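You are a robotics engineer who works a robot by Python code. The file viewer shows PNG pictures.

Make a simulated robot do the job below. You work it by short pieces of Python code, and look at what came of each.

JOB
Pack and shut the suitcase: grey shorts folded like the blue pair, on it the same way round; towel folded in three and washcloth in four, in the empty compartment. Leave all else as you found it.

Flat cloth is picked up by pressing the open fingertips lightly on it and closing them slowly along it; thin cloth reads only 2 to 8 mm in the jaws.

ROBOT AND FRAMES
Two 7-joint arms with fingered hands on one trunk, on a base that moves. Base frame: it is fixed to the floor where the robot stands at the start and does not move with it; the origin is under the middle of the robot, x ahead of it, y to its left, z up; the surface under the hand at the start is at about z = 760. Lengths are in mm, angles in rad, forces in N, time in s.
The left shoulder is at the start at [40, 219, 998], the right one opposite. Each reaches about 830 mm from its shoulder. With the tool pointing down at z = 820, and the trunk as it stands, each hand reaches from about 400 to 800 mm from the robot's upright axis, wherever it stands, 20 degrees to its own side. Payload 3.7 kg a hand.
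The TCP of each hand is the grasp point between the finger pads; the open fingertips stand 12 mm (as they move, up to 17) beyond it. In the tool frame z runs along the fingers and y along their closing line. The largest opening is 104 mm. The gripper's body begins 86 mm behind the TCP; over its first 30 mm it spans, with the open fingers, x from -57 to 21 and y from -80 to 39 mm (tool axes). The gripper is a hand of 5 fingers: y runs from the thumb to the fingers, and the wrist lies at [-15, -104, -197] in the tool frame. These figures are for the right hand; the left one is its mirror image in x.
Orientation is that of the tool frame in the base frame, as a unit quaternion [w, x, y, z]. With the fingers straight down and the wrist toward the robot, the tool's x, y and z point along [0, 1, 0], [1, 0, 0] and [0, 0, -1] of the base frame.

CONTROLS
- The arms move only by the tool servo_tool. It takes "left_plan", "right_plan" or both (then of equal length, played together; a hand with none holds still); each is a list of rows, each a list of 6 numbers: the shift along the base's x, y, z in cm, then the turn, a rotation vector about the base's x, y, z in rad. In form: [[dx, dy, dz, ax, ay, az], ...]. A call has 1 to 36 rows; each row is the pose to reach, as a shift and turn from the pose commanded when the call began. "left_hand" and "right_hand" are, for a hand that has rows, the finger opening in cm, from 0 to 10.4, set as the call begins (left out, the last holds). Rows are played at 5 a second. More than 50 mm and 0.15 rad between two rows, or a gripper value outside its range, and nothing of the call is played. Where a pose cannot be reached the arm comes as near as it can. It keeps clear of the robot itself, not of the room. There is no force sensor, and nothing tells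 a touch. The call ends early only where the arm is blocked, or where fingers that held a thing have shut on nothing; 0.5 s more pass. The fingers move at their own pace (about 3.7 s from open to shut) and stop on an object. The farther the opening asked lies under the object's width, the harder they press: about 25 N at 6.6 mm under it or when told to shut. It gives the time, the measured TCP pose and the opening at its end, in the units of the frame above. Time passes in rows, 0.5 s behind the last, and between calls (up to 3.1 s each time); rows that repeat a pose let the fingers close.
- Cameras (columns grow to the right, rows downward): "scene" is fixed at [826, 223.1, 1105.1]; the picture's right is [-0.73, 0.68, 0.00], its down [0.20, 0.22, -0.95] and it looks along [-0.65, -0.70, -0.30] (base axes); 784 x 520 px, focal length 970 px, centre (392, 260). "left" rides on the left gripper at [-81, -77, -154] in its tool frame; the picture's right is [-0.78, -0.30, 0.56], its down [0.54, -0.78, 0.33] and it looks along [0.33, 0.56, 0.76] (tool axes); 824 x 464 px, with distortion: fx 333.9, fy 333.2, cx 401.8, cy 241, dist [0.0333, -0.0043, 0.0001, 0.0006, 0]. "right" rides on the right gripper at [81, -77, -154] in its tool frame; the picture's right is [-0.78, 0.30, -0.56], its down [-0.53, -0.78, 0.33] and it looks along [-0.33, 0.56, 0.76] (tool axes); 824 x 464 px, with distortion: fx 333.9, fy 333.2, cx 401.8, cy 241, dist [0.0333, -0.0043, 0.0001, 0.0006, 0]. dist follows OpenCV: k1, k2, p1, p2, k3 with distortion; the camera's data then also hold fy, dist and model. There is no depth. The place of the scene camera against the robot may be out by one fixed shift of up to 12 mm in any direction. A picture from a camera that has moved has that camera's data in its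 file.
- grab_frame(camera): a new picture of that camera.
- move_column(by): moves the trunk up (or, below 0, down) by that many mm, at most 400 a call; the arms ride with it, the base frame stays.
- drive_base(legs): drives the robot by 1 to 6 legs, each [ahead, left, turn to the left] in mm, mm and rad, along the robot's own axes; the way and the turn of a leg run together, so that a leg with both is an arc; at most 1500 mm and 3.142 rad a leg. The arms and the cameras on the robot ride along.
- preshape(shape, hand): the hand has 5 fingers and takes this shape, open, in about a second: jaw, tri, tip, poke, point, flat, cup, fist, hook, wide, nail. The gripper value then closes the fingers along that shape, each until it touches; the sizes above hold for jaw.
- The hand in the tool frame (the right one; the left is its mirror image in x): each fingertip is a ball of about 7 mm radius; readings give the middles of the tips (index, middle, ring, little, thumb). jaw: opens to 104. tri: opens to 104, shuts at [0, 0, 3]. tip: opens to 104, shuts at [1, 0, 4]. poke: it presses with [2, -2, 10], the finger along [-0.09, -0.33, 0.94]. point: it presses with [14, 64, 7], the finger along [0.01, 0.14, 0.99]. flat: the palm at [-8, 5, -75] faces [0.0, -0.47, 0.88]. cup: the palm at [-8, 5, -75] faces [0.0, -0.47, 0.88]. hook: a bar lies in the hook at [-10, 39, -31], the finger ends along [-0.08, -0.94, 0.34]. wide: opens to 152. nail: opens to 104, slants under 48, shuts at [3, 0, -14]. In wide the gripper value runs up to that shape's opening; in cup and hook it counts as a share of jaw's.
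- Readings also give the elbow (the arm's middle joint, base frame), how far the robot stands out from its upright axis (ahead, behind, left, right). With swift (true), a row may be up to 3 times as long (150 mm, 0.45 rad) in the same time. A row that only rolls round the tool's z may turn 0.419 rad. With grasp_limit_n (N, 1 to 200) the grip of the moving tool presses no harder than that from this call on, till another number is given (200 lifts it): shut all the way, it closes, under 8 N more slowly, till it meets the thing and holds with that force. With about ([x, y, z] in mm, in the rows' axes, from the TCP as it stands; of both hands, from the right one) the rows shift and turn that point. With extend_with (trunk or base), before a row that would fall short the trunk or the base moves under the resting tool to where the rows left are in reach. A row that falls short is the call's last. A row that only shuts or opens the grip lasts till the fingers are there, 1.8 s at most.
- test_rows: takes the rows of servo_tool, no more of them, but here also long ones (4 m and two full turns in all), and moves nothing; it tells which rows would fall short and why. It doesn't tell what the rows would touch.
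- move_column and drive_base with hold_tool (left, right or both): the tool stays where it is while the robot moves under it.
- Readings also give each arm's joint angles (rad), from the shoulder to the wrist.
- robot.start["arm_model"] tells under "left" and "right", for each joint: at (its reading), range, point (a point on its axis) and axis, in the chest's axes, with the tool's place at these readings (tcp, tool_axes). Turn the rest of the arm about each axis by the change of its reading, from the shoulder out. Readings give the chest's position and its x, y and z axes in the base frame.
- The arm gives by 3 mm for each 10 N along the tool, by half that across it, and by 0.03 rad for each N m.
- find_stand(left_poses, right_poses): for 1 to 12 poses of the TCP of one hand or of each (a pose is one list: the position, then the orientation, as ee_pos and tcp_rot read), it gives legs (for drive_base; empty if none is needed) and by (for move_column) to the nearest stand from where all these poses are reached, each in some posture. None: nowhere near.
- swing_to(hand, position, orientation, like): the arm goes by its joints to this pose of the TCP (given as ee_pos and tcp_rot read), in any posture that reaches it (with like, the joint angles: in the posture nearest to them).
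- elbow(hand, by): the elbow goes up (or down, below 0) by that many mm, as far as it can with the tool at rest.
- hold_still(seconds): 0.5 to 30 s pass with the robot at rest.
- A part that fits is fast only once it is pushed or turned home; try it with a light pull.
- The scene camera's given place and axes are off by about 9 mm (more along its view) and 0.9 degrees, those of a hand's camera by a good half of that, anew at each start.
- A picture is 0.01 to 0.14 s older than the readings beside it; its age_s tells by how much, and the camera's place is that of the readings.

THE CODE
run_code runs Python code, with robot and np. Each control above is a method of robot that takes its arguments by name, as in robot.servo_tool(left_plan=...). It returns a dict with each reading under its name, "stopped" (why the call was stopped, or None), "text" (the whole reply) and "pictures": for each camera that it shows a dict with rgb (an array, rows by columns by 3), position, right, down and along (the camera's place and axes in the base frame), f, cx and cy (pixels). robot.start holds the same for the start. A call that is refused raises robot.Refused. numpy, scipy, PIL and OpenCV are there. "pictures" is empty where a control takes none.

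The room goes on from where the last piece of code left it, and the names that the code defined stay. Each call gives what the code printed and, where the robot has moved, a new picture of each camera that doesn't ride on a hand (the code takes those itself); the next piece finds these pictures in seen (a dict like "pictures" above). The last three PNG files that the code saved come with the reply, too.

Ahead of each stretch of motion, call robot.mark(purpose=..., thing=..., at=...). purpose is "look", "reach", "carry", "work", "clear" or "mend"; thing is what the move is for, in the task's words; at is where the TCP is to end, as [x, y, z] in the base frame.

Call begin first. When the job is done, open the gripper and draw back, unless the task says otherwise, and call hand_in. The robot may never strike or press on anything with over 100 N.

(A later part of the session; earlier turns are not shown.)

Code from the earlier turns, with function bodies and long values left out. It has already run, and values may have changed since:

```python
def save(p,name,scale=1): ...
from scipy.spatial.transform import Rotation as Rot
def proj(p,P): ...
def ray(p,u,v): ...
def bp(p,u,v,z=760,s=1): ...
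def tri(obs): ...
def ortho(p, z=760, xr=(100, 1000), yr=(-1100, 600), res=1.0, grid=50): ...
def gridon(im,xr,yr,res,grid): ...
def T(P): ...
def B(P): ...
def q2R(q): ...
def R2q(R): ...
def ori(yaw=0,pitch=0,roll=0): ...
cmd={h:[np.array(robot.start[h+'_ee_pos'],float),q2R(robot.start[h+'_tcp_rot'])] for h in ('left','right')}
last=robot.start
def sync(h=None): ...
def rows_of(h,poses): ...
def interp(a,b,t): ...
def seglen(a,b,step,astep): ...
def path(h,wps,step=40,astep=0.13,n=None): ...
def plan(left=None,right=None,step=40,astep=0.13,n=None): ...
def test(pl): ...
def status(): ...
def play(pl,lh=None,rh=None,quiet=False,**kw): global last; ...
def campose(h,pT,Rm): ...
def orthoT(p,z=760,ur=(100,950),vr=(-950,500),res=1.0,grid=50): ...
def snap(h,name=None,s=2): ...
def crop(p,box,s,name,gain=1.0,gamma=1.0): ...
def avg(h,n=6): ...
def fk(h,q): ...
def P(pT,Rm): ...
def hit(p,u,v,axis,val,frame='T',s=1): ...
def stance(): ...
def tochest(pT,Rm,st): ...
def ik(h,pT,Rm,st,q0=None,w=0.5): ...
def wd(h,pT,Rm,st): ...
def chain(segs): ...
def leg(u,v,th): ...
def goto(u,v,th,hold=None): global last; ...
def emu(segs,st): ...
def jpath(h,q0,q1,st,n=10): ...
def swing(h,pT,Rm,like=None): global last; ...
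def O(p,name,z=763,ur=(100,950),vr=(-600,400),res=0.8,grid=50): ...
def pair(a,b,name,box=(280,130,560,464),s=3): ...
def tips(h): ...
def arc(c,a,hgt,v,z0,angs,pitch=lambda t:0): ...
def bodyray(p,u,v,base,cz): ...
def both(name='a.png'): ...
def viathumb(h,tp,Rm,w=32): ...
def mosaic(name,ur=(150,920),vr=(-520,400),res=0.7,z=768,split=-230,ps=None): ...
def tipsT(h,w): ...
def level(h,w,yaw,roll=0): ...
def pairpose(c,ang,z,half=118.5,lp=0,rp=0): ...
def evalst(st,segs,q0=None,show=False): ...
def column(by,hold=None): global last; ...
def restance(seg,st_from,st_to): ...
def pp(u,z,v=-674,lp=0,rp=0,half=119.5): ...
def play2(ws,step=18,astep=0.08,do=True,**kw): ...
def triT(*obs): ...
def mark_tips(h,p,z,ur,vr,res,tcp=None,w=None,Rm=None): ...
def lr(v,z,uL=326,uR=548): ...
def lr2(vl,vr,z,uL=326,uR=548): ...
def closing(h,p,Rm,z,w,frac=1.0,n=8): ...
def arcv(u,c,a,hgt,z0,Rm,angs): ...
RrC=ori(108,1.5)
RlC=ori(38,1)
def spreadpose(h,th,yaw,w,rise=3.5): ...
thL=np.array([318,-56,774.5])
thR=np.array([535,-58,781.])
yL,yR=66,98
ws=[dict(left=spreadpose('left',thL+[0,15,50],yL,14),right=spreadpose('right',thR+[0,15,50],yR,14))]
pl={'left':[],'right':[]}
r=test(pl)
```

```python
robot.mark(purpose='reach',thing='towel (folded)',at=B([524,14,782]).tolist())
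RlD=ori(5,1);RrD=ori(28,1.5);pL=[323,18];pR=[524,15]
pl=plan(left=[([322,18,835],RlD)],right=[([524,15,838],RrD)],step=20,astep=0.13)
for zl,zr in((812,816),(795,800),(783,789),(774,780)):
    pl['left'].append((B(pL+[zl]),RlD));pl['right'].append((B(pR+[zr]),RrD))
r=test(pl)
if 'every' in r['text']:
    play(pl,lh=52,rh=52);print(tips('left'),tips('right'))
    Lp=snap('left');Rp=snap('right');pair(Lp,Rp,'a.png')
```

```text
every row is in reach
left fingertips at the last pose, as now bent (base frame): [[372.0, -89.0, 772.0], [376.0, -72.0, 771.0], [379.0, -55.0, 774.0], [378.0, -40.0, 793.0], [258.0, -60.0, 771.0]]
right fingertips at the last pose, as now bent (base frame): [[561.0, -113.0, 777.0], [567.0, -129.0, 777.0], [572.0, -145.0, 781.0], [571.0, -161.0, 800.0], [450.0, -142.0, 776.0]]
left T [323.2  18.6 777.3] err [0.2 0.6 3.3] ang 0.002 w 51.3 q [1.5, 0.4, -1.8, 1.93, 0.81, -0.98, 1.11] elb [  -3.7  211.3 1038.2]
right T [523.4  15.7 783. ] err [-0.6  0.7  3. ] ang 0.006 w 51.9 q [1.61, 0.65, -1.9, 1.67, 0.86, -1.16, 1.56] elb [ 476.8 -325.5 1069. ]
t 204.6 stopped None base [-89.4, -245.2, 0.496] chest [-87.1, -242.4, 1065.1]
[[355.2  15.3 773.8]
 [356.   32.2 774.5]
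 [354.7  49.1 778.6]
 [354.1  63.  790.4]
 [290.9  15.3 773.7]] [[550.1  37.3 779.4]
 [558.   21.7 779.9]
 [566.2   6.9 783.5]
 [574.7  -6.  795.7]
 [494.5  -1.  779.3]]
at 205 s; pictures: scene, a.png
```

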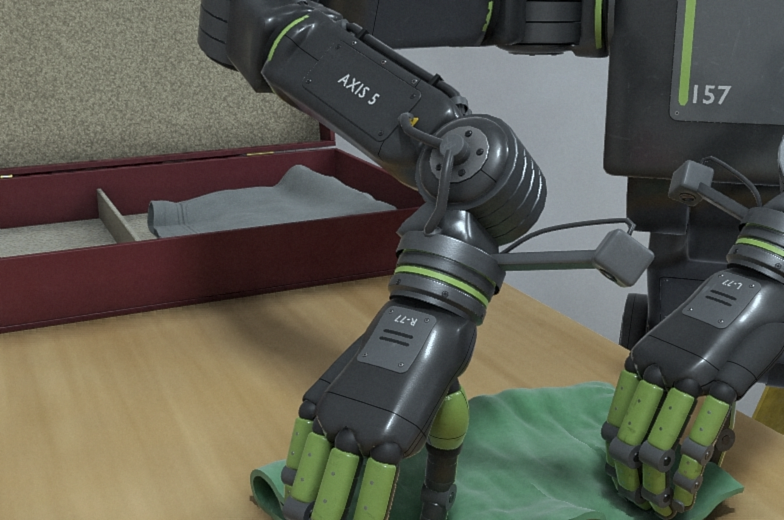

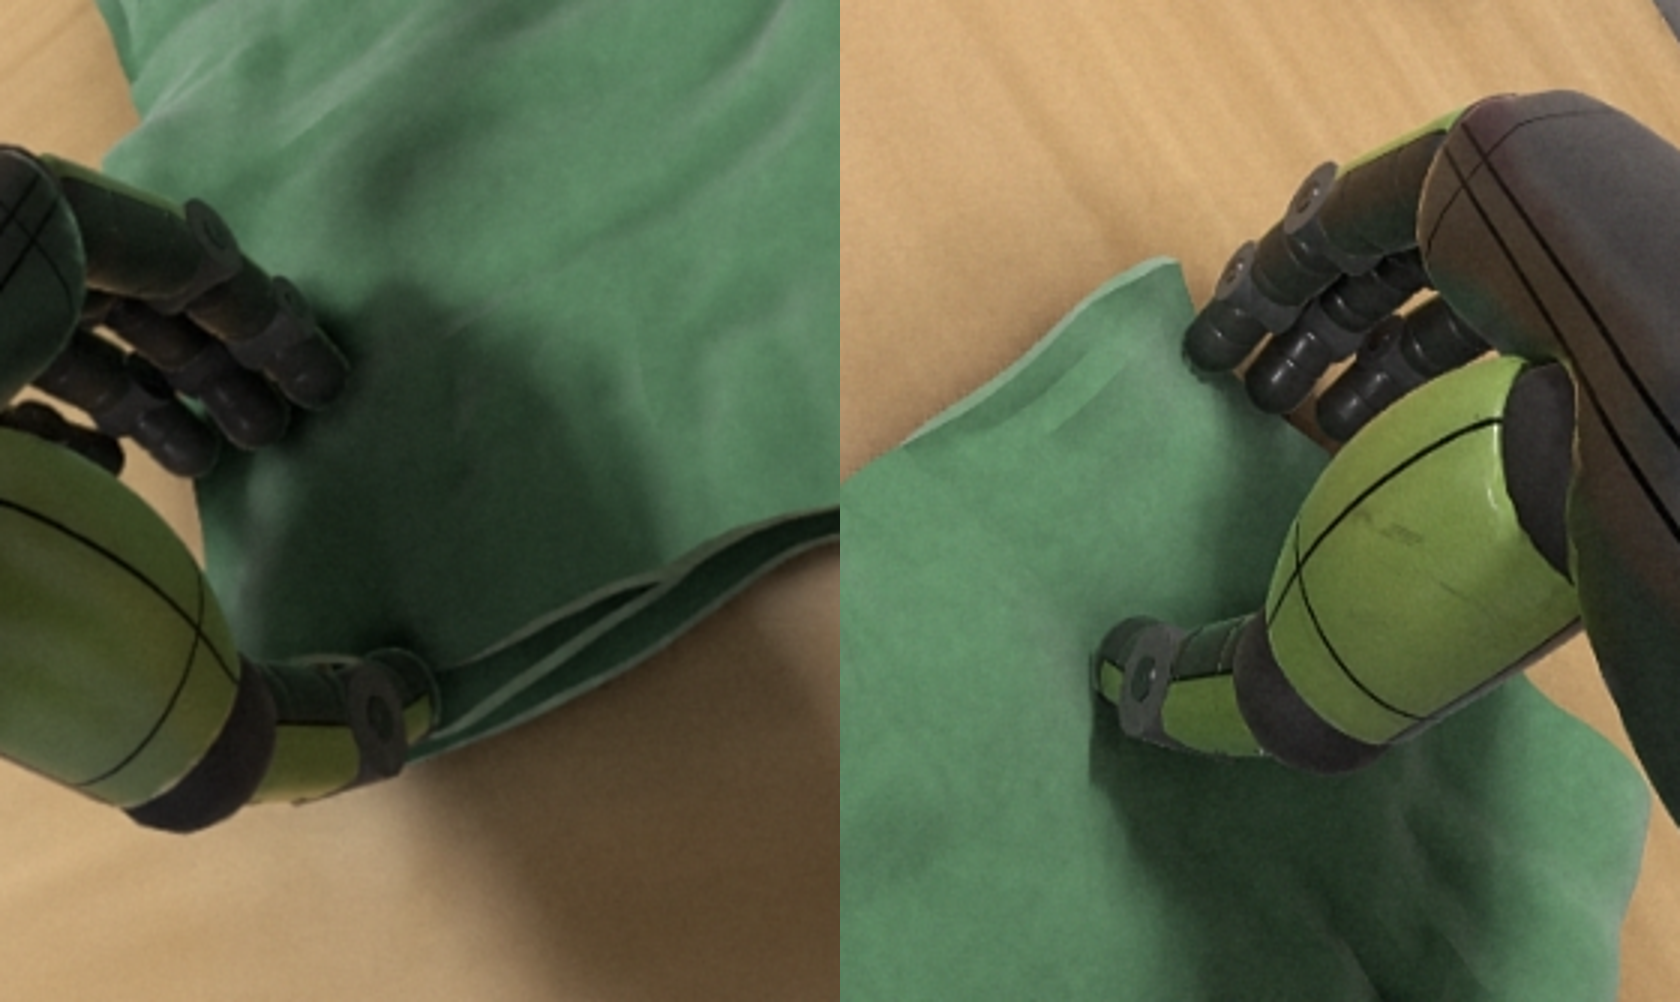

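```python
pl={'left':closing('left',pL,RlD,772.5,52,0.35,n=11),'right':closing('right',pR,RrD,778,52,-0.35,n=11)}
eL=T(pl['left'][-1][0]);eR=T(pl['right'][-1][0]);print(eL,eR)
for d in([0,0,14],[0,-2,30],[0,-8,50],[0,-16,68]):
    pl['left'].append((B(eL+d),RlD));pl['right'].append((B(eR+d),RrD))
robot.mark(purpose='carry',thing='towel (folded)',at=B([620,-790,800]).tolist())
play(pl,lh=0,rh=0);print(tips('left'),tips('right'))
Lp=snap('left');Rp=snap('right');both()
```

```text
[332.1  18.8 772.5] [516.   10.7 778. ]
left T [332.4   3.7 840.6] err [0.3 0.9 0.1] ang 0.002 w 0.9 q [1.62, 0.36, -1.72, 1.96, 0.97, -1.06, 1.1] elb [   8.1  206.4 1077. ]
right T [515.9  -4.5 845.7] err [-0.1  0.8 -0.3] ang 0.007 w 0.0 q [1.74, 0.73, -1.88, 1.81, 0.97, -1.26, 1.53] elb [ 478.3 -352.  1103. ]
t 208.2 stopped None base [-89.3, -245.2, 0.496] chest [-85.6, -241.9, 1065.6]
[[341.4  -0.  837. ]
 [337.3  11.7 834.6]
 [329.9  32.3 840.3]
 [330.9  46.1 853. ]
 [320.8   0.9 836.8]] [[514.3   1.7 841.8]
 [523.5 -13.6 840.4]
 [529.7 -28.7 844.7]
 [536.6 -41.8 858. ]
 [497.9 -13.1 843.1]]
at 208 s; pictures: scene, a.png
```

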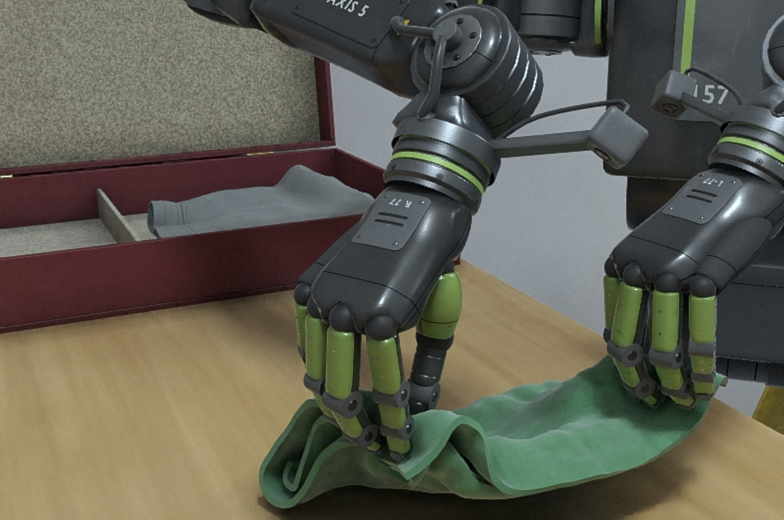

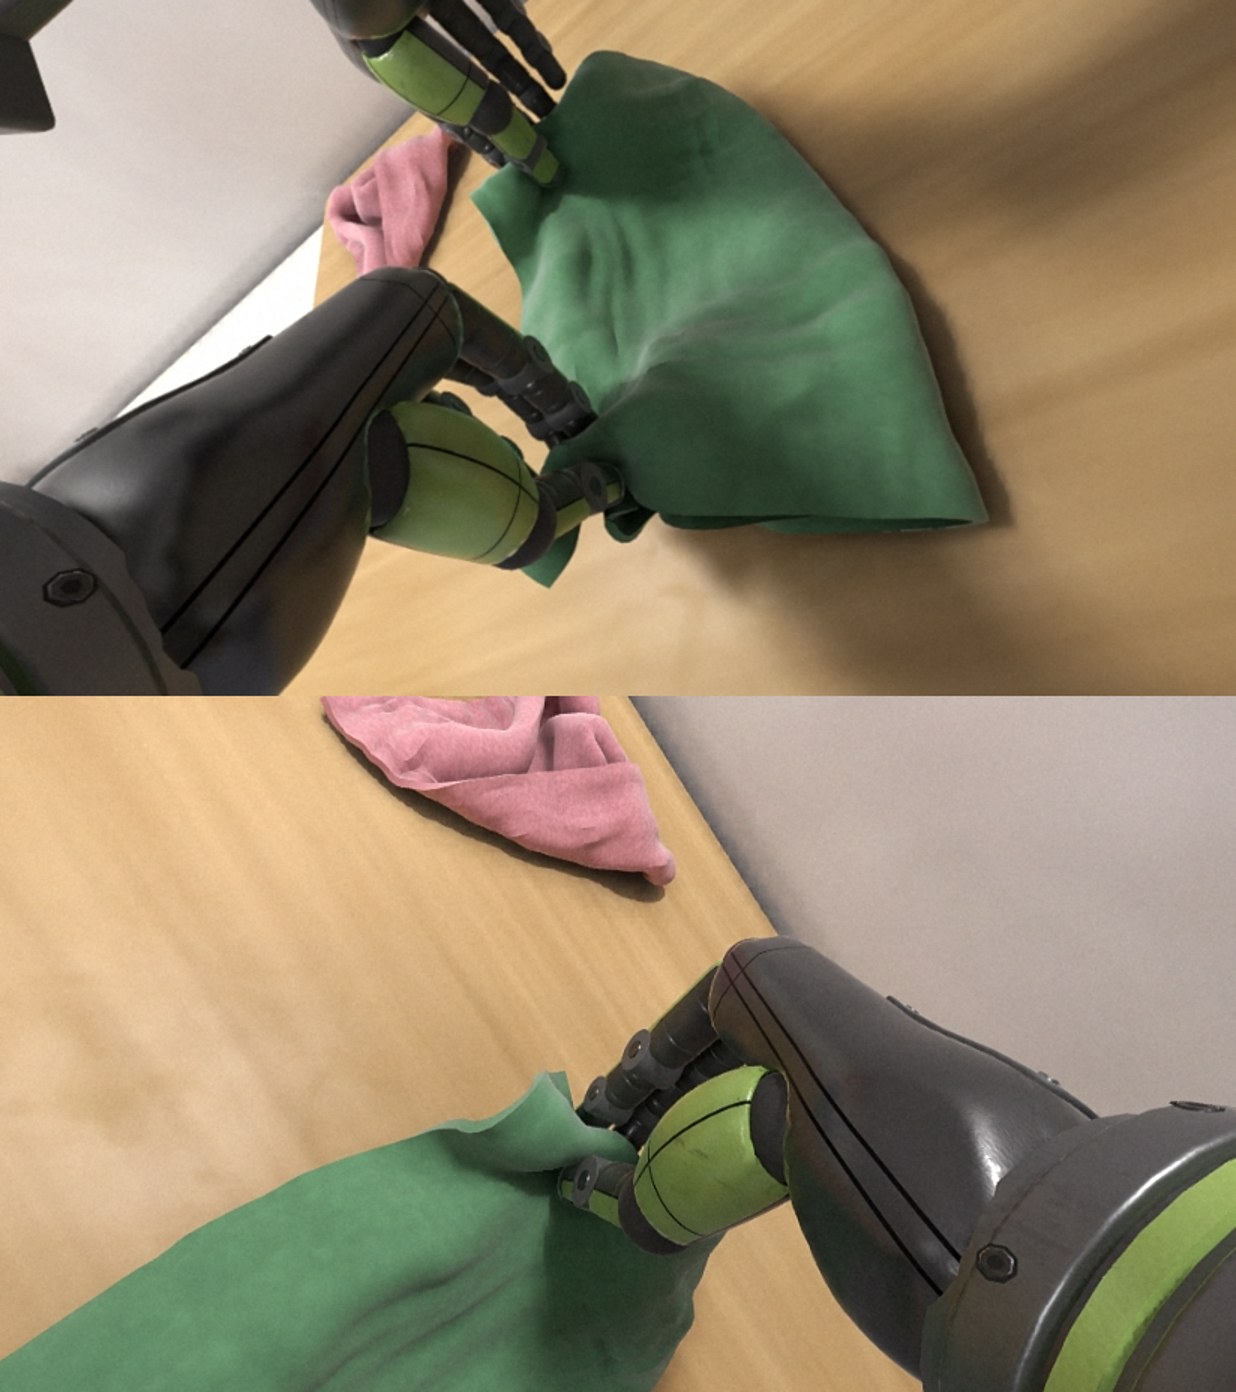

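```python
def lean(Rm,lam,direc=0):
    "tilt the fingers toward table direction 'direc' (deg) by lam"
    a=np.radians(direc);ax=B([np.sin(a),-np.cos(a),0]);return Rot.from_rotvec(ax*np.radians(lam)).as_matrix()@Rm
def tw(u,z,lam=0,v=-700,half=100,yl=-80,yr=-58):
    return dict(left=([u,v+half,z],lean(ori(yl,1),lam)),right=([u,v-half,z+5],lean(ori(yr,1.5),lam)))
layT=[tw(748,1010,22),tw(750,925,22),tw(690,860,14),tw(612,792,5)]
def quick(st,segs):
    return [[round(wd(h,*s[h],st)) for s in segs] for h in('left','right')]
for st in[(60,-480,-10,1066),(60,-500,-15,1066),(60,-520,-10,1066),(70,-540,-8,1066),(50,-520,-15,1066)]:
    print(st,quick(st,layT),np.round(evalst(st,layT),2).tolist())
evalst((60,-520,-12,1066),layT,show=True)
```

```text
(60, -480, -10, 1066) [[592, 582, 549, 512], [559, 552, 515, 472]] [0.01, 0.47, -895.57]
(60, -500, -15, 1066) [[565, 555, 522, 484], [578, 571, 534, 491]] [0.01, 0.52, -892.4]
(60, -520, -10, 1066) [[578, 568, 534, 496], [560, 552, 516, 472]] [0.01, 0.54, -913.08]
(70, -540, -8, 1066) [[570, 560, 526, 487], [544, 536, 500, 456]] [0.01, 0.48, -930.36]
(50, -520, -15, 1066) [[568, 558, 524, 486], [588, 582, 545, 501]] [0.01, 0.43, -894.17]
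left [1.65, 0.28, -1.23, 0.87, 1.56, -1.11, -0.76] e 0.0 elb [ 460.6 -308.2 1098.3] wd 570
left [1.51, 0.32, -1.27, 0.96, 1.51, -0.97, -0.75] e 0.0 elb [ 461.5 -294.8 1052. ] wd 560
left [1.4, 0.42, -1.31, 1.2, 1.48, -0.96, -0.56] e 0.0 elb [ 455.2 -264.2 1019.2] wd 527
left [1.27, 0.5, -1.36, 1.43, 1.45, -0.92, -0.37] e 0.0 elb [ 442.8 -237.9  985.1] wd 488
right [1.84, 0.18, -1.76, 0.91, 0.98, -1.33, 1.72] e 0.0 elb [ 344.5 -839.3 1147.2] wd 567
right [1.71, 0.19, -1.82, 0.96, 0.89, -1.26, 1.87] e 0.0 elb [ 350.1 -846.5 1107.3] wd 560
right [1.67, 0.3, -1.86, 1.22, 0.91, -1.36, 1.95] e 0.0 elb [ 337.8 -879.5 1093.1] wd 523
right [1.62, 0.41, -1.91, 1.47, 0.94, -1.45, 2.03] e 0.0 elb [ 322.9 -908.4 1074.6] wd 480
at 208 s; pictures: none, as the robot has not moved
```

```python
import inspect
Lp=avg('left',3);Rp=avg('right',3);both('a.png')
Sp=robot.grab_frame(camera='scene')['pictures']['scene'];save(Sp,'s.png',2)
print(stance());status()
print(last['text'])
```

```text
(np.float64(-17.800025476530116), np.float64(-260.3472471393444), np.float64(44.51870663848884), 1065.6)
left T [332.4   3.7 840.6] err [0.3 0.9 0.1] ang 0.002 w 0.9 q [1.62, 0.36, -1.72, 1.96, 0.97, -1.06, 1.1] elb [   8.1  206.4 1077. ]
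right T [515.9  -4.5 845.7] err [-0.1  0.8 -0.3] ang 0.007 w 0.0 q [1.74, 0.73, -1.88, 1.81, 0.97, -1.26, 1.53] elb [ 478.3 -352.  1103. ]
t 208.2 stopped None base [-89.3, -245.2, 0.496] chest [-85.6, -241.9, 1065.6]
t: 208.2
left_ee_pos: [320.4, -88.6, 840.6]
left_tcp_rot: [0.007, 0.773, 0.635, 0.005]
left_width: 0.9
left_shape: jaw
left_fingertips: [[-4.5, 8.6, 3.8], [7.5, 5.5, 6.1], [28.7, -0.1, 0.3], [42.3, 2.3, -12.4], [-1.8, -11.9, 3.6]]
left_joint angles: [1.616, 0.36, -1.717, 1.957, 0.974, -1.063, 1.096]
left_elbow: [65.0, 196.1, 1077.0]
right_ee_pos: [494.4, -147.4, 845.7]
right_tcp_rot: [0.006, 0.631, 0.776, 0.008]
right_width: 0.0
right_shape: jaw
right_fingertips: [[6.2, 1.4, 3.9], [-11.6, 2.4, 5.3], [-27.8, 0.9, 1.0], [-42.6, 1.1, -12.3], [0.8, -20.0, 2.2]]
right_joint angles: [1.744, 0.726, -1.878, 1.806, 0.967, -1.26, 1.529]
right_elbow: [361.9, -470.8, 1103.0]
left joints allow a turn about the tool's z of: [2.793, -1.745]
right joints allow a turn about the tool's z of: [2.443, -2.793]
trunk travel left (down, up): [-303.0, 168.0]
robot x, y, heading: [-89.3, -245.2, 0.496]
stands out: [600.0, 400.0, 370.0, 490.0]
chest position: [-85.6, -241.9, 1065.6]
chest axes: [[0.879, 0.4769, -0.0024], [-0.4769, 0.879, 0.0008], [0.0025, 0.0004, 1.0]]
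at 208 s; pictures: a.png, s.png
```

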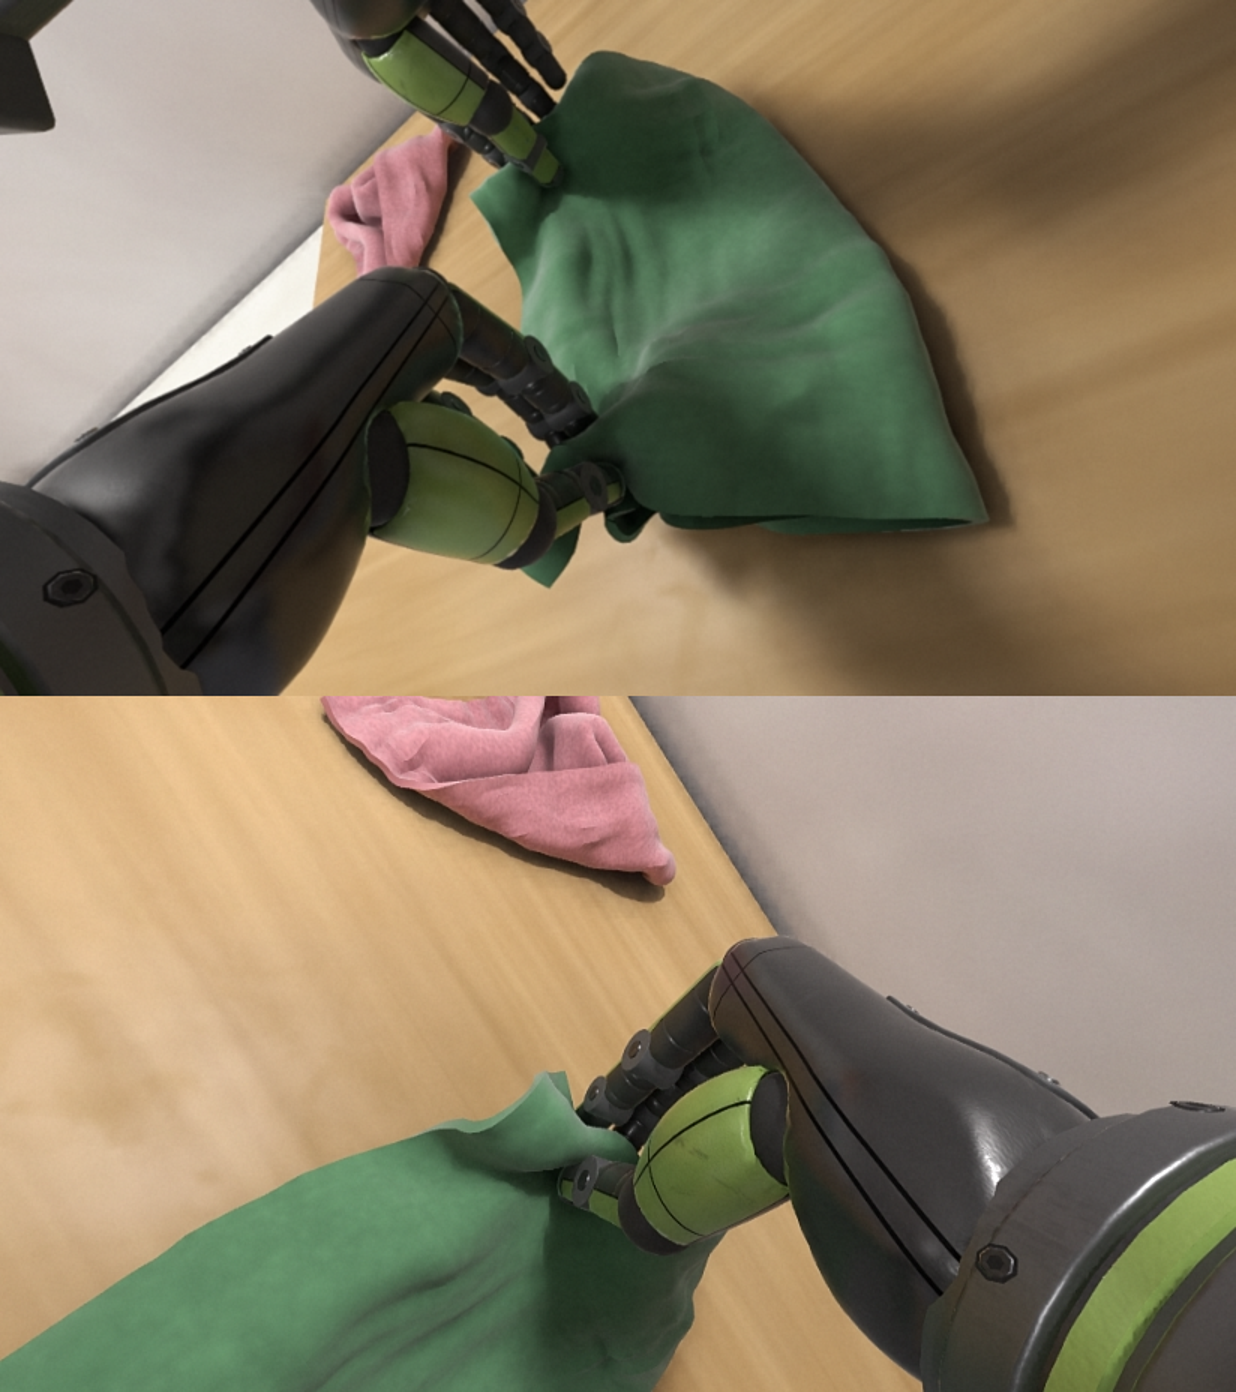

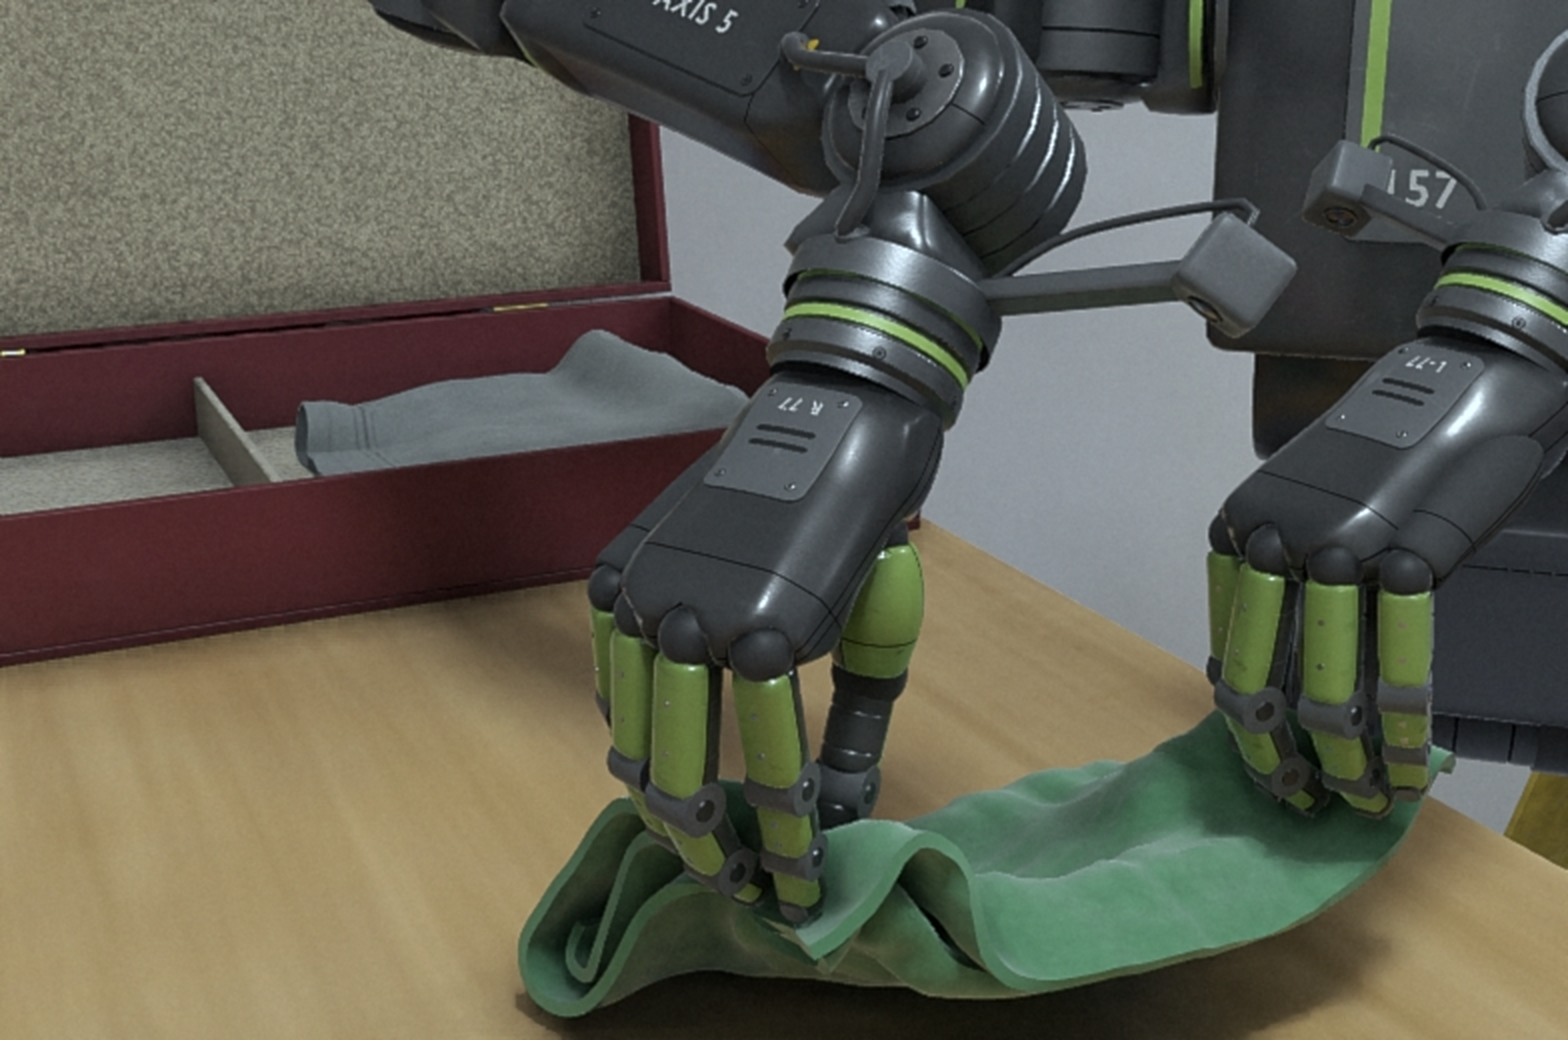

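```python
def tw2(u,z,lam=0,v=-685,half=100,yl=-70,yr=-50):
    return tw(u,z,lam,v,half,yl,yr)
layN=[tw2(600,1010,0),tw2(600,925,4),tw2(660,860,12),tw2(712,795,18)]
for st in [(60,-500,-15,1066),(60,-450,-15,1066),(60,-420,-20,1066),(70,-450,-10,1066),(70,-420,-10,1066),(70,-400,-15,1066),(70,-450,-20,1066),(70,-450,-10,1120)]:
    print(st,quick(st,layN),np.round(evalst(st,layN),2))
```

```text
(60, -500, -15, 1066) [[480, 450, 479, 517], [499, 467, 500, 544]] [   0.     0.4 -907.1]
(60, -450, -15, 1066) [[501, 473, 500, 537], [500, 469, 501, 545]] [   0.     0.4 -882.6]
(60, -420, -20, 1066) [[497, 469, 495, 531], [522, 491, 524, 567]] [   0.     0.5 -852. ]
(70, -450, -10, 1066) [[511, 483, 510, 547], [472, 439, 472, 517]] [   0.     0.4 -899.2]
(70, -420, -10, 1066) [[526, 499, 525, 561], [475, 443, 475, 520]] [   0.     0.4 -882. ]
(70, -400, -15, 1066) [[518, 491, 516, 551], [497, 466, 498, 542]] [   0.     0.5 -858.4]
(70, -450, -20, 1066) [[474, 445, 471, 509], [509, 478, 511, 555]] [   0.     0.4 -875.5]
(70, -450, -10, 1120) [[500, 480, 515, 559], [458, 436, 478, 530]] [   0.     0.4 -900. ]
at 208 s; pictures: none, as the robot has not moved
```

```python
stL=(55,-420,-20,1066)
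layN=[tw2(600,1030,4),tw2(600,925,4),tw2(660,860,12),tw2(712,795,18)]
print(quick(stL,layN));evalst(stL,layN,show=True)
pre=restance(layN[0],stL,stance())
print({h:(np.round(p).tolist(),np.round(np.degrees(Rot.from_matrix(R@cmd[h][1].T).as_rotvec()),1).tolist()) for h,(p,R) in pre.items()})
emu(layN,stL)
mid=dict(left=([330,30,925],ori(2,1)),right=([526,5,930],ori(24,1.5)))
pl=play2([mid,pre],step=22,do=False);print(len(pl['left']))
```

```text
[[496, 473, 499, 535], [518, 496, 529, 572]]
left [1.75, 0.44, -1.34, 1.38, 1.55, -1.23, 0.09] e 0.0 elb [ 479.9 -215.2 1124.3] wd 496
left [1.58, 0.49, -1.42, 1.51, 1.41, -1.06, 0.15] e 0.0 elb [ 484.4 -199.9 1071.5] wd 473
left [1.47, 0.47, -1.48, 1.37, 1.26, -0.87, 0.03] e 0.0 elb [ 483.8 -207.8 1039.6] wd 499
left [1.37, 0.4, -1.52, 1.14, 1.2, -0.67, -0.12] e 0.0 elb [ 479.8 -228.5 1006.5] wd 535
right [1.96, 0.41, -1.71, 1.26, 1.22, -1.5, 1.37] e 0.0 elb [ 241.6 -833.1 1179.1] wd 518
right [1.81, 0.45, -1.78, 1.39, 1.09, -1.39, 1.54] e 0.0 elb [ 245.9 -848.5 1132.5] wd 496
right [1.65, 0.34, -1.83, 1.19, 0.9, -1.17, 1.66] e 0.0 elb [ 273.5 -824.7 1087.7] wd 529
right [1.49, 0.18, -1.86, 0.86, 0.78, -0.93, 1.73] e 0.0 elb [ 299.7 -780.7 1037.3] wd 572
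{'left': ([366.0, 161.0, 1030.0], [3.2, -2.4, -10.5]), 'right': ([546.0, 75.0, 1035.0], [3.3, -2.3, -13.5])}
(55, -420, -20, 1066) ['every row is in reach']
every row is in reach
left fingertips at the last pose, as now bent (base frame): [[402.0, 47.0, 1026.0], [405.0, 58.0, 1024.0], [406.0, 80.0, 1032.0], [413.0, 92.0, 1045.0], [384.0, 56.0, 1026.0]]
right fingertips at the last pose, as now bent (base frame): [[547.0, -73.0, 1031.0], [547.0, -91.0, 1029.0], [546.0, -107.0, 1032.0], [544.0, -122.0, 1044.0], [526.0, -78.0, 1030.0]]
12
at 208 s; pictures: scene
```

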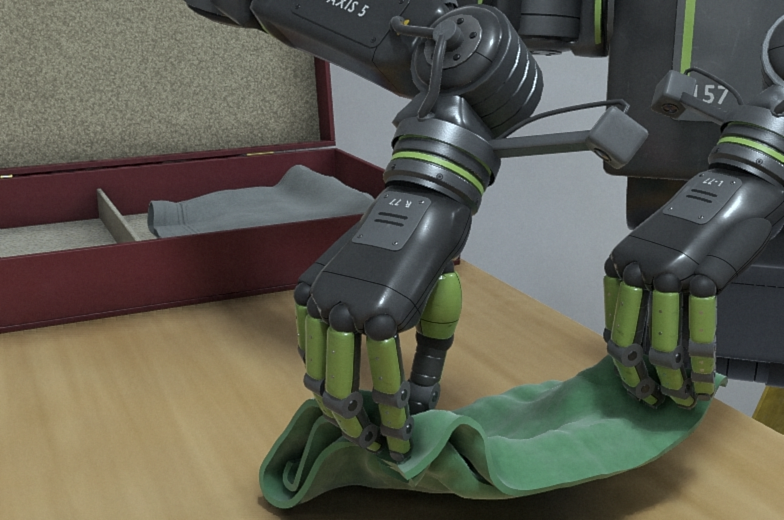

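```python
def tw2(u,z,lam=0,v=-685,half=99,yl=-78,yr=-56):
    return tw(u,z,lam,v,half,yl,yr)
layN=[tw2(600,1025,5),tw2(600,925,5),tw2(660,860,12),tw2(712,795,18)]
print(quick(stL,layN),evalst(stL,layN));emu(layN,stL)
pre=restance(layN[0],stL,stance())
mid=dict(left=([332,30,925],ori(-2,1)),right=([526,0,930],ori(21,1.5)))
robot.mark(purpose='carry',thing='towel',at=B([712,-784,800]).tolist())
pl=play2([mid,pre],step=20)
Lp=avg('left',3);Rp=avg('right',3);both('a.png')
```

```text
[[503, 482, 511, 547], [520, 500, 535, 578]] (np.float64(0.004370314259258301), np.float64(0.46219986188779827), np.float64(-841.4281867951543))
(55, -420, -20, 1066) ['every row is in reach']
every row is in reach
left fingertips at the last pose, as now bent (base frame): [[402.0, 46.0, 1021.0], [406.0, 57.0, 1020.0], [411.0, 77.0, 1027.0], [419.0, 89.0, 1040.0], [385.0, 57.0, 1021.0]]
right fingertips at the last pose, as now bent (base frame): [[547.0, -72.0, 1026.0], [545.0, -90.0, 1024.0], [542.0, -106.0, 1027.0], [539.0, -122.0, 1038.0], [525.0, -75.0, 1025.0]]
left T [ 366.4  161.3 1024.8] err [-0.1  1.1  0.2] ang 0.004 w 0.3 q [1.82, 0.46, -1.46, 1.37, 1.72, -1.14, -0.09] elb [ -26.   213.1 1141.1]
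right T [ 545.2   75.6 1028.5] err [-0.   0.5 -1.1] ang 0.002 w 0.0 q [1.97, 0.39, -1.73, 1.28, 1.21, -1.55, 1.5] elb [ 435.2 -263.7 1180. ]
t 212.2 stopped None base [-89.3, -245.2, 0.496] chest [-85.5, -241.2, 1065.4]
at 213 s; pictures: scene, a.png
```

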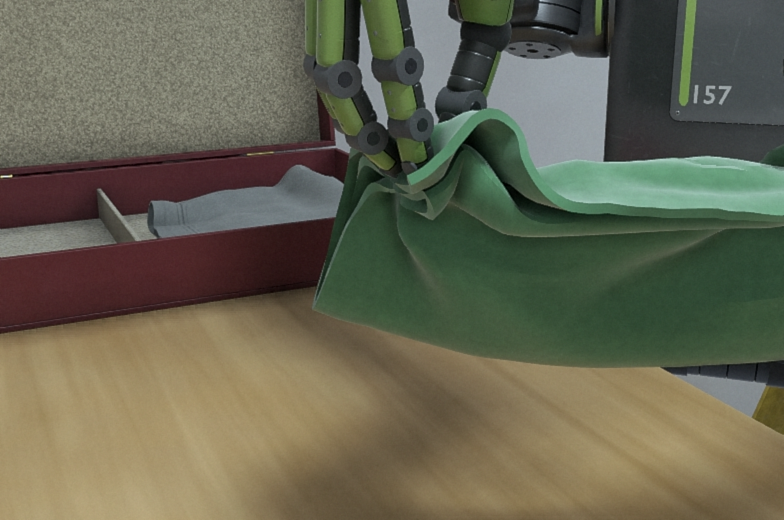

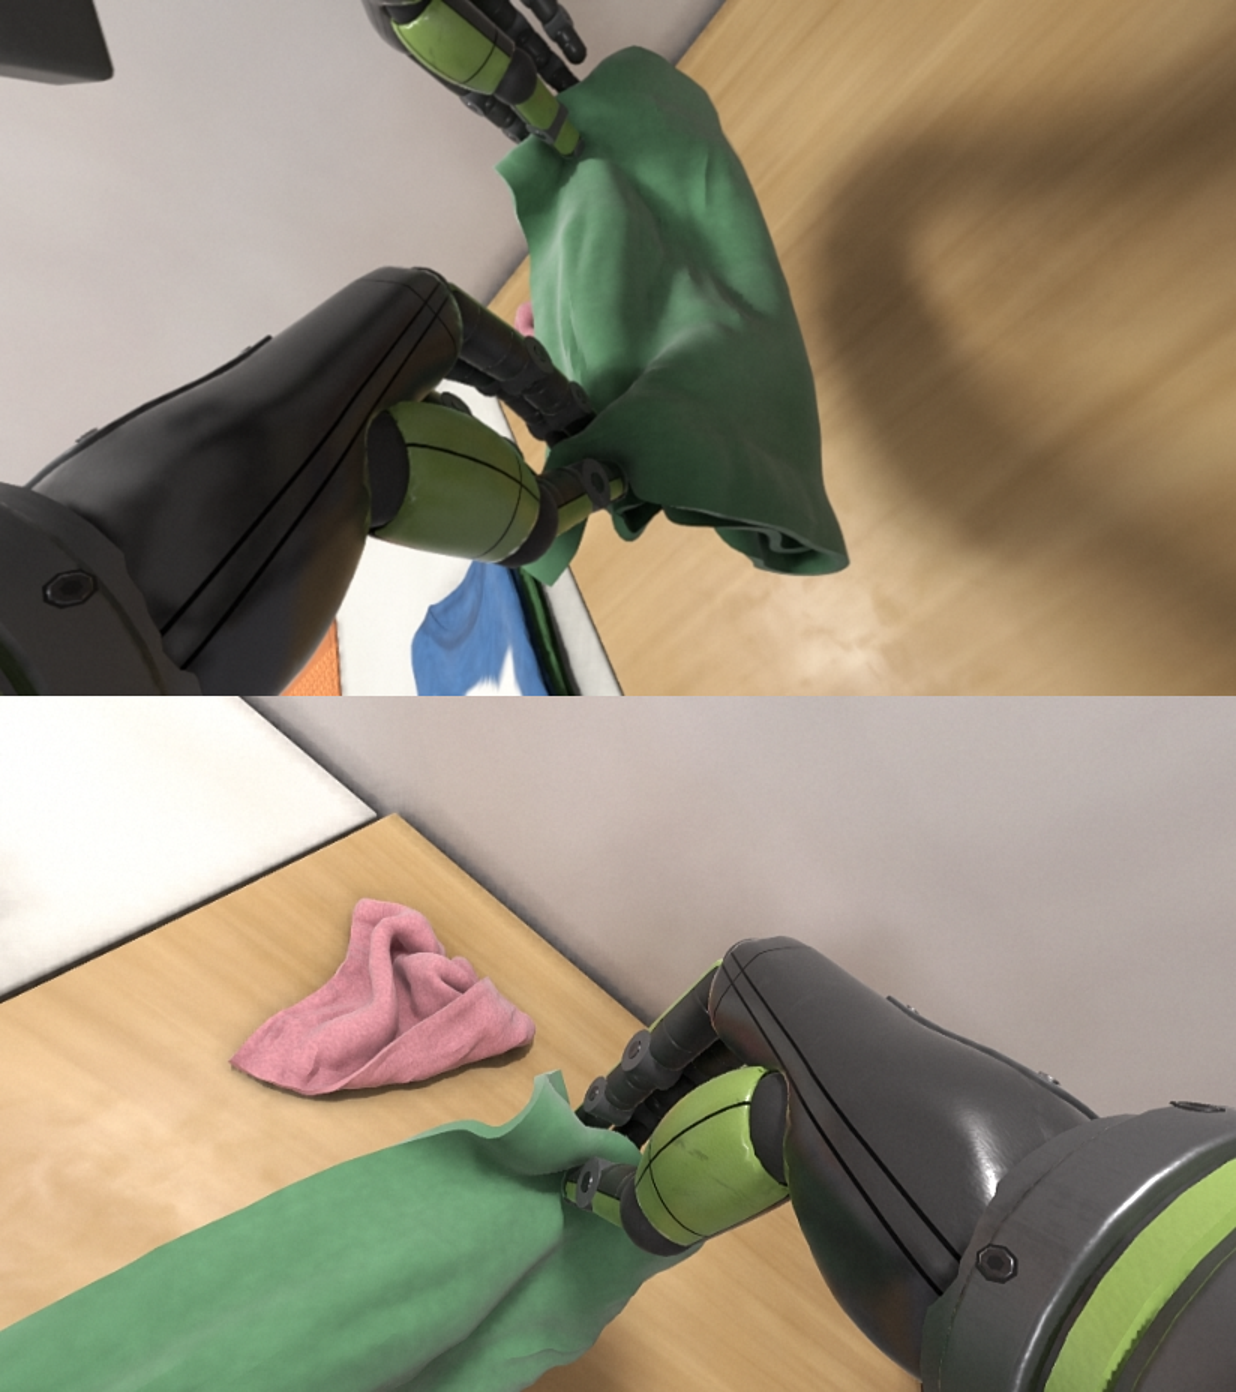

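```python
Wp1=Rp
Sp=seen['scene']
pl_,pr_=T(cmd['left'][0]),T(cmd['right'][0]);e=(pr_-pl_);e[2]=0;e/=np.linalg.norm(e);nrm=np.array([-e[1],e[0],0])
def rayT(p,x,y):
    o=T(p['position']);q=T(bp(p,x,y,0)) if False else None
    return o
```

```text
at 213 s; pictures: none, as the robot has not moved
```

```python
def loc(p,x,y):
    o=T(p['position'])-pl_;d=T(ray(p,x,y));M=np.array([e,nrm,[0,0,1]]);return M@o,M@d
for nm,p,pts in [('scene',Sp,[(315,308),(450,355),(600,367)]),('left',Lp,[(848/1.5,565/1.5),(820/1.5,440/1.5),(790/1.5,290/1.5),(720/1.5,125/1.5)])]:
    for x,y in pts:
        o,d=loc(p,x,y)
        print(nm,[np.round(o+d*(z-o[2])/d[2]).tolist() for z in (-80,-100,-120,-140)])
```

```text
scene [[236.0, -24.0, -80.0], [239.0, -79.0, -100.0], [242.0, -133.0, -120.0], [246.0, -188.0, -140.0]]
scene [[175.0, 34.0, -80.0], [171.0, -13.0, -100.0], [167.0, -60.0, -120.0], [163.0, -107.0, -140.0]]
scene [[115.0, 48.0, -80.0], [103.0, 3.0, -100.0], [92.0, -43.0, -120.0], [80.0, -88.0, -140.0]]
left [[-45.0, -50.0, -80.0], [-43.0, -44.0, -100.0], [-42.0, -39.0, -120.0], [-40.0, -34.0, -140.0]]
left [[5.0, -56.0, -80.0], [10.0, -51.0, -100.0], [16.0, -46.0, -120.0], [22.0, -42.0, -140.0]]
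left [[80.0, -66.0, -80.0], [93.0, -62.0, -100.0], [105.0, -59.0, -120.0], [118.0, -55.0, -140.0]]
left [[213.0, -61.0, -80.0], [238.0, -57.0, -100.0], [262.0, -53.0, -120.0], [287.0, -49.0, -140.0]]
at 213 s; pictures: none, as the robot has not moved
```

```python
print(leg(55,-420,-20))
goto(55,-420,-20)
Lp=avg('left',3);Rp=avg('right',3);both('a.png')
```

```text
[39.28251809323169, -180.87637509354403, -1.126063859969953]
stance [  56.9 -418.9  -19.6 1065.4] hands moved {'left': array([ 234.7, -742.1,    0.4]), 'right': array([  56.3, -854.8,   -0.8])} None
left T [ 601.2 -581.9 1025. ] err [0. 0. 0.] ang 0.000 w 0.0 q [1.82, 0.46, -1.46, 1.37, 1.72, -1.14, -0.09] elb [ 475.8 -206.4 1141.1]
right T [ 601.5 -779.8 1028.8] err [0. 0. 0.] ang 0.000 w 0.0 q [1.97, 0.39, -1.73, 1.28, 1.21, -1.55, 1.5] elb [ 248.4 -827.7 1180.1]
t 216.2 stopped None base [-61.5, -418.3, -0.623] chest [-59.5, -419.4, 1065.4]
at 216 s; pictures: scene, a.png
```

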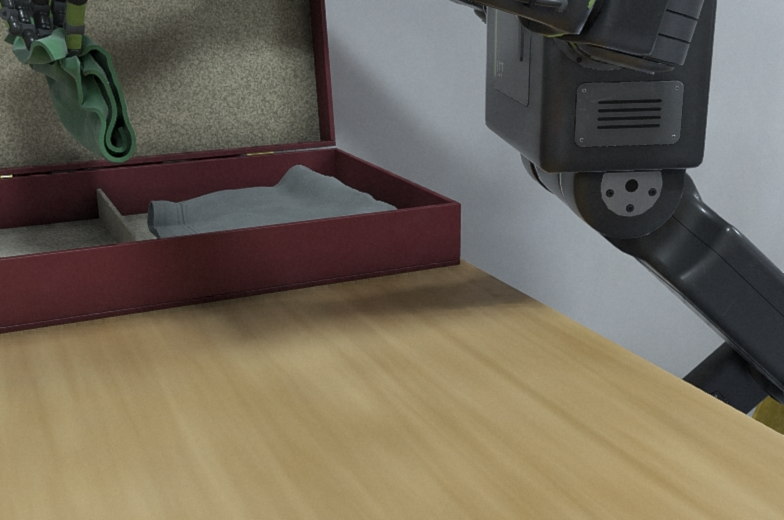

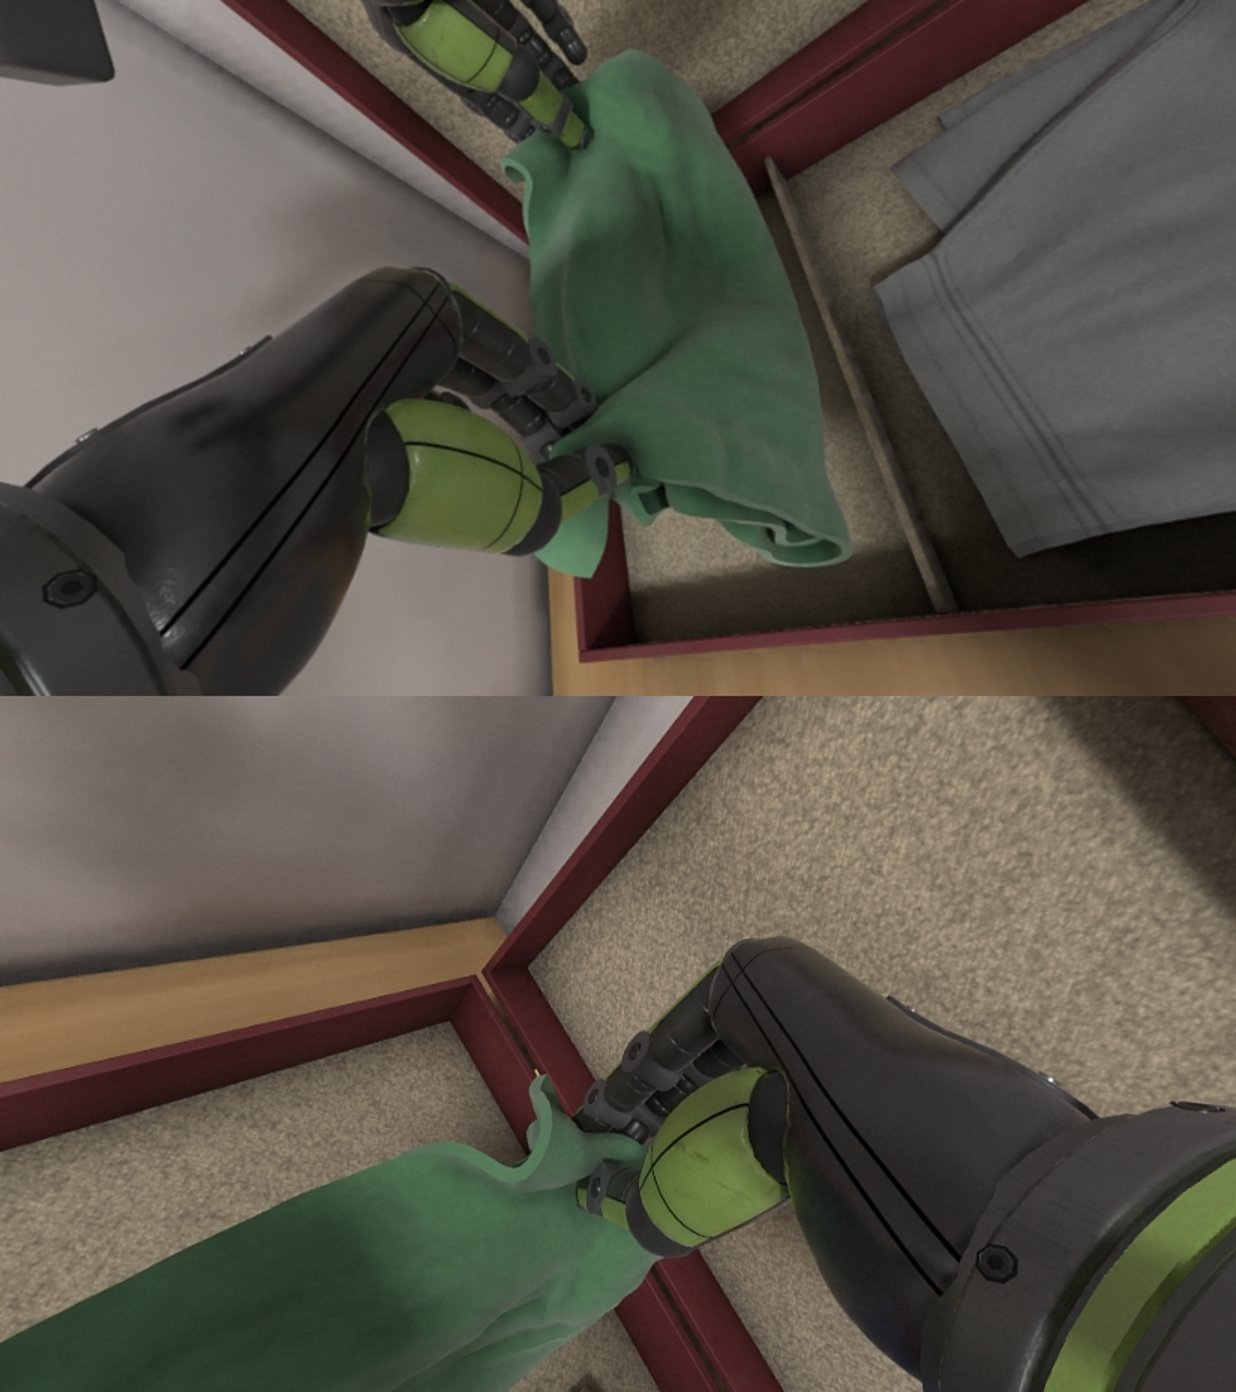

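```python
s=1.5
print('L rim far-left inner',hit(Lp,585,652,2,834,s=s).round(),' floor corner',hit(Lp,635,640,2,765,s=s).round())
print('L rim front inner',hit(Lp,950,612,2,834,s=s).round(),hit(Lp,1230,592,2,834,s=s).round())
print('L divider top',hit(Lp,768,158,2,820,s=s).round(),hit(Lp,945,610,2,820,s=s).round())
print('R rim far-right inner',hit(Rp,470,988-696,2,834,s=s).round(),' floor',hit(Rp,452,1020-696,2,765,s=s).round(),hit(Rp,0,1150-696,2,765,s=s).round(),hit(Rp,0,1095-696,2,834,s=s).round())
Sp=seen['scene']
print(triT((Sp,120,160),(Lp,838/s,555/s)))
crop(Sp,(0,0,300,300),3,'s.png')
```

```text
L rim far-left inner [ 786. -518.  834.]  floor corner [ 788. -522.  765.]
L rim front inner [ 539. -517.  834.] [ 443. -514.  834.]
L divider top [ 538. -874.  820.] [ 543. -518.  820.]
R rim far-right inner [ 766. -893.  834.]  floor [ 770. -901.  765.] [ 779. -615.  765.] [ 779. -631.  834.]
(array([ 552.4, -542.2,  912. ]), [array([-9.1, -2. ]), array([15.2,  1.2])])
at 216 s; pictures: s.png
```

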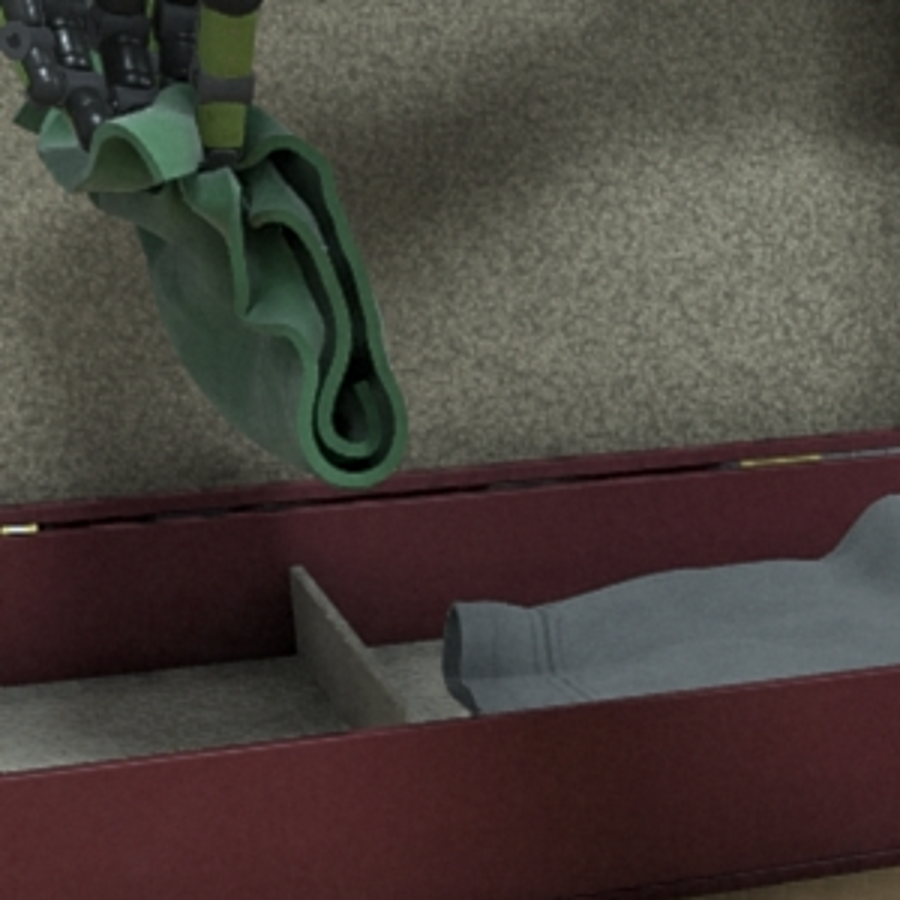

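```python
layN=[tw2(626,940,5,v=-692),tw2(628,872,6,v=-694),tw2(668,838,11,v=-694),tw2(697,808,14,v=-694),tw2(708,790,15,v=-694)]
print(quick(stance(),layN),evalst(stance(),layN))
pl=play2(layN,step=16);print(len(pl['left']))
Lp=avg('left',3);Rp=avg('right',3);both('a.png')
```

```text
[[510, 506, 527, 547, 556], [525, 520, 545, 569, 580]] (np.float64(0.0007235749703792897), np.float64(0.5504451172166148), np.float64(-830.6355982645824))
every row is in reach
left fingertips at the last pose, as now bent (base frame): [[509.0, -779.0, 783.0], [525.0, -771.0, 788.0], [541.0, -769.0, 797.0], [553.0, -771.0, 812.0], [507.0, -759.0, 785.0]]
right fingertips at the last pose, as now bent (base frame): [[466.0, -955.0, 794.0], [452.0, -965.0, 788.0], [435.0, -967.0, 789.0], [418.0, -971.0, 798.0], [450.0, -942.0, 789.0]]
left T [ 706.8 -594.2  791.2] err [-1.2  0.8  1.2] ang 0.007 w 0.0 q [1.41, 0.33, -1.56, 1.01, 1.52, -0.7, -0.46] elb [ 480.5 -247.5 1017.1]
right T [ 707.2 -791.8  798.7] err [-0.8  1.2  3.7] ang 0.008 w 0.0 q [1.51, 0.16, -1.87, 0.81, 0.86, -1.02, 1.74] elb [ 307.4 -773.  1041.9]
t 220.3 stopped None base [-61.5, -418.3, -0.623] chest [-60.4, -418.2, 1066.4]
18
at 220 s; pictures: scene, a.png
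```

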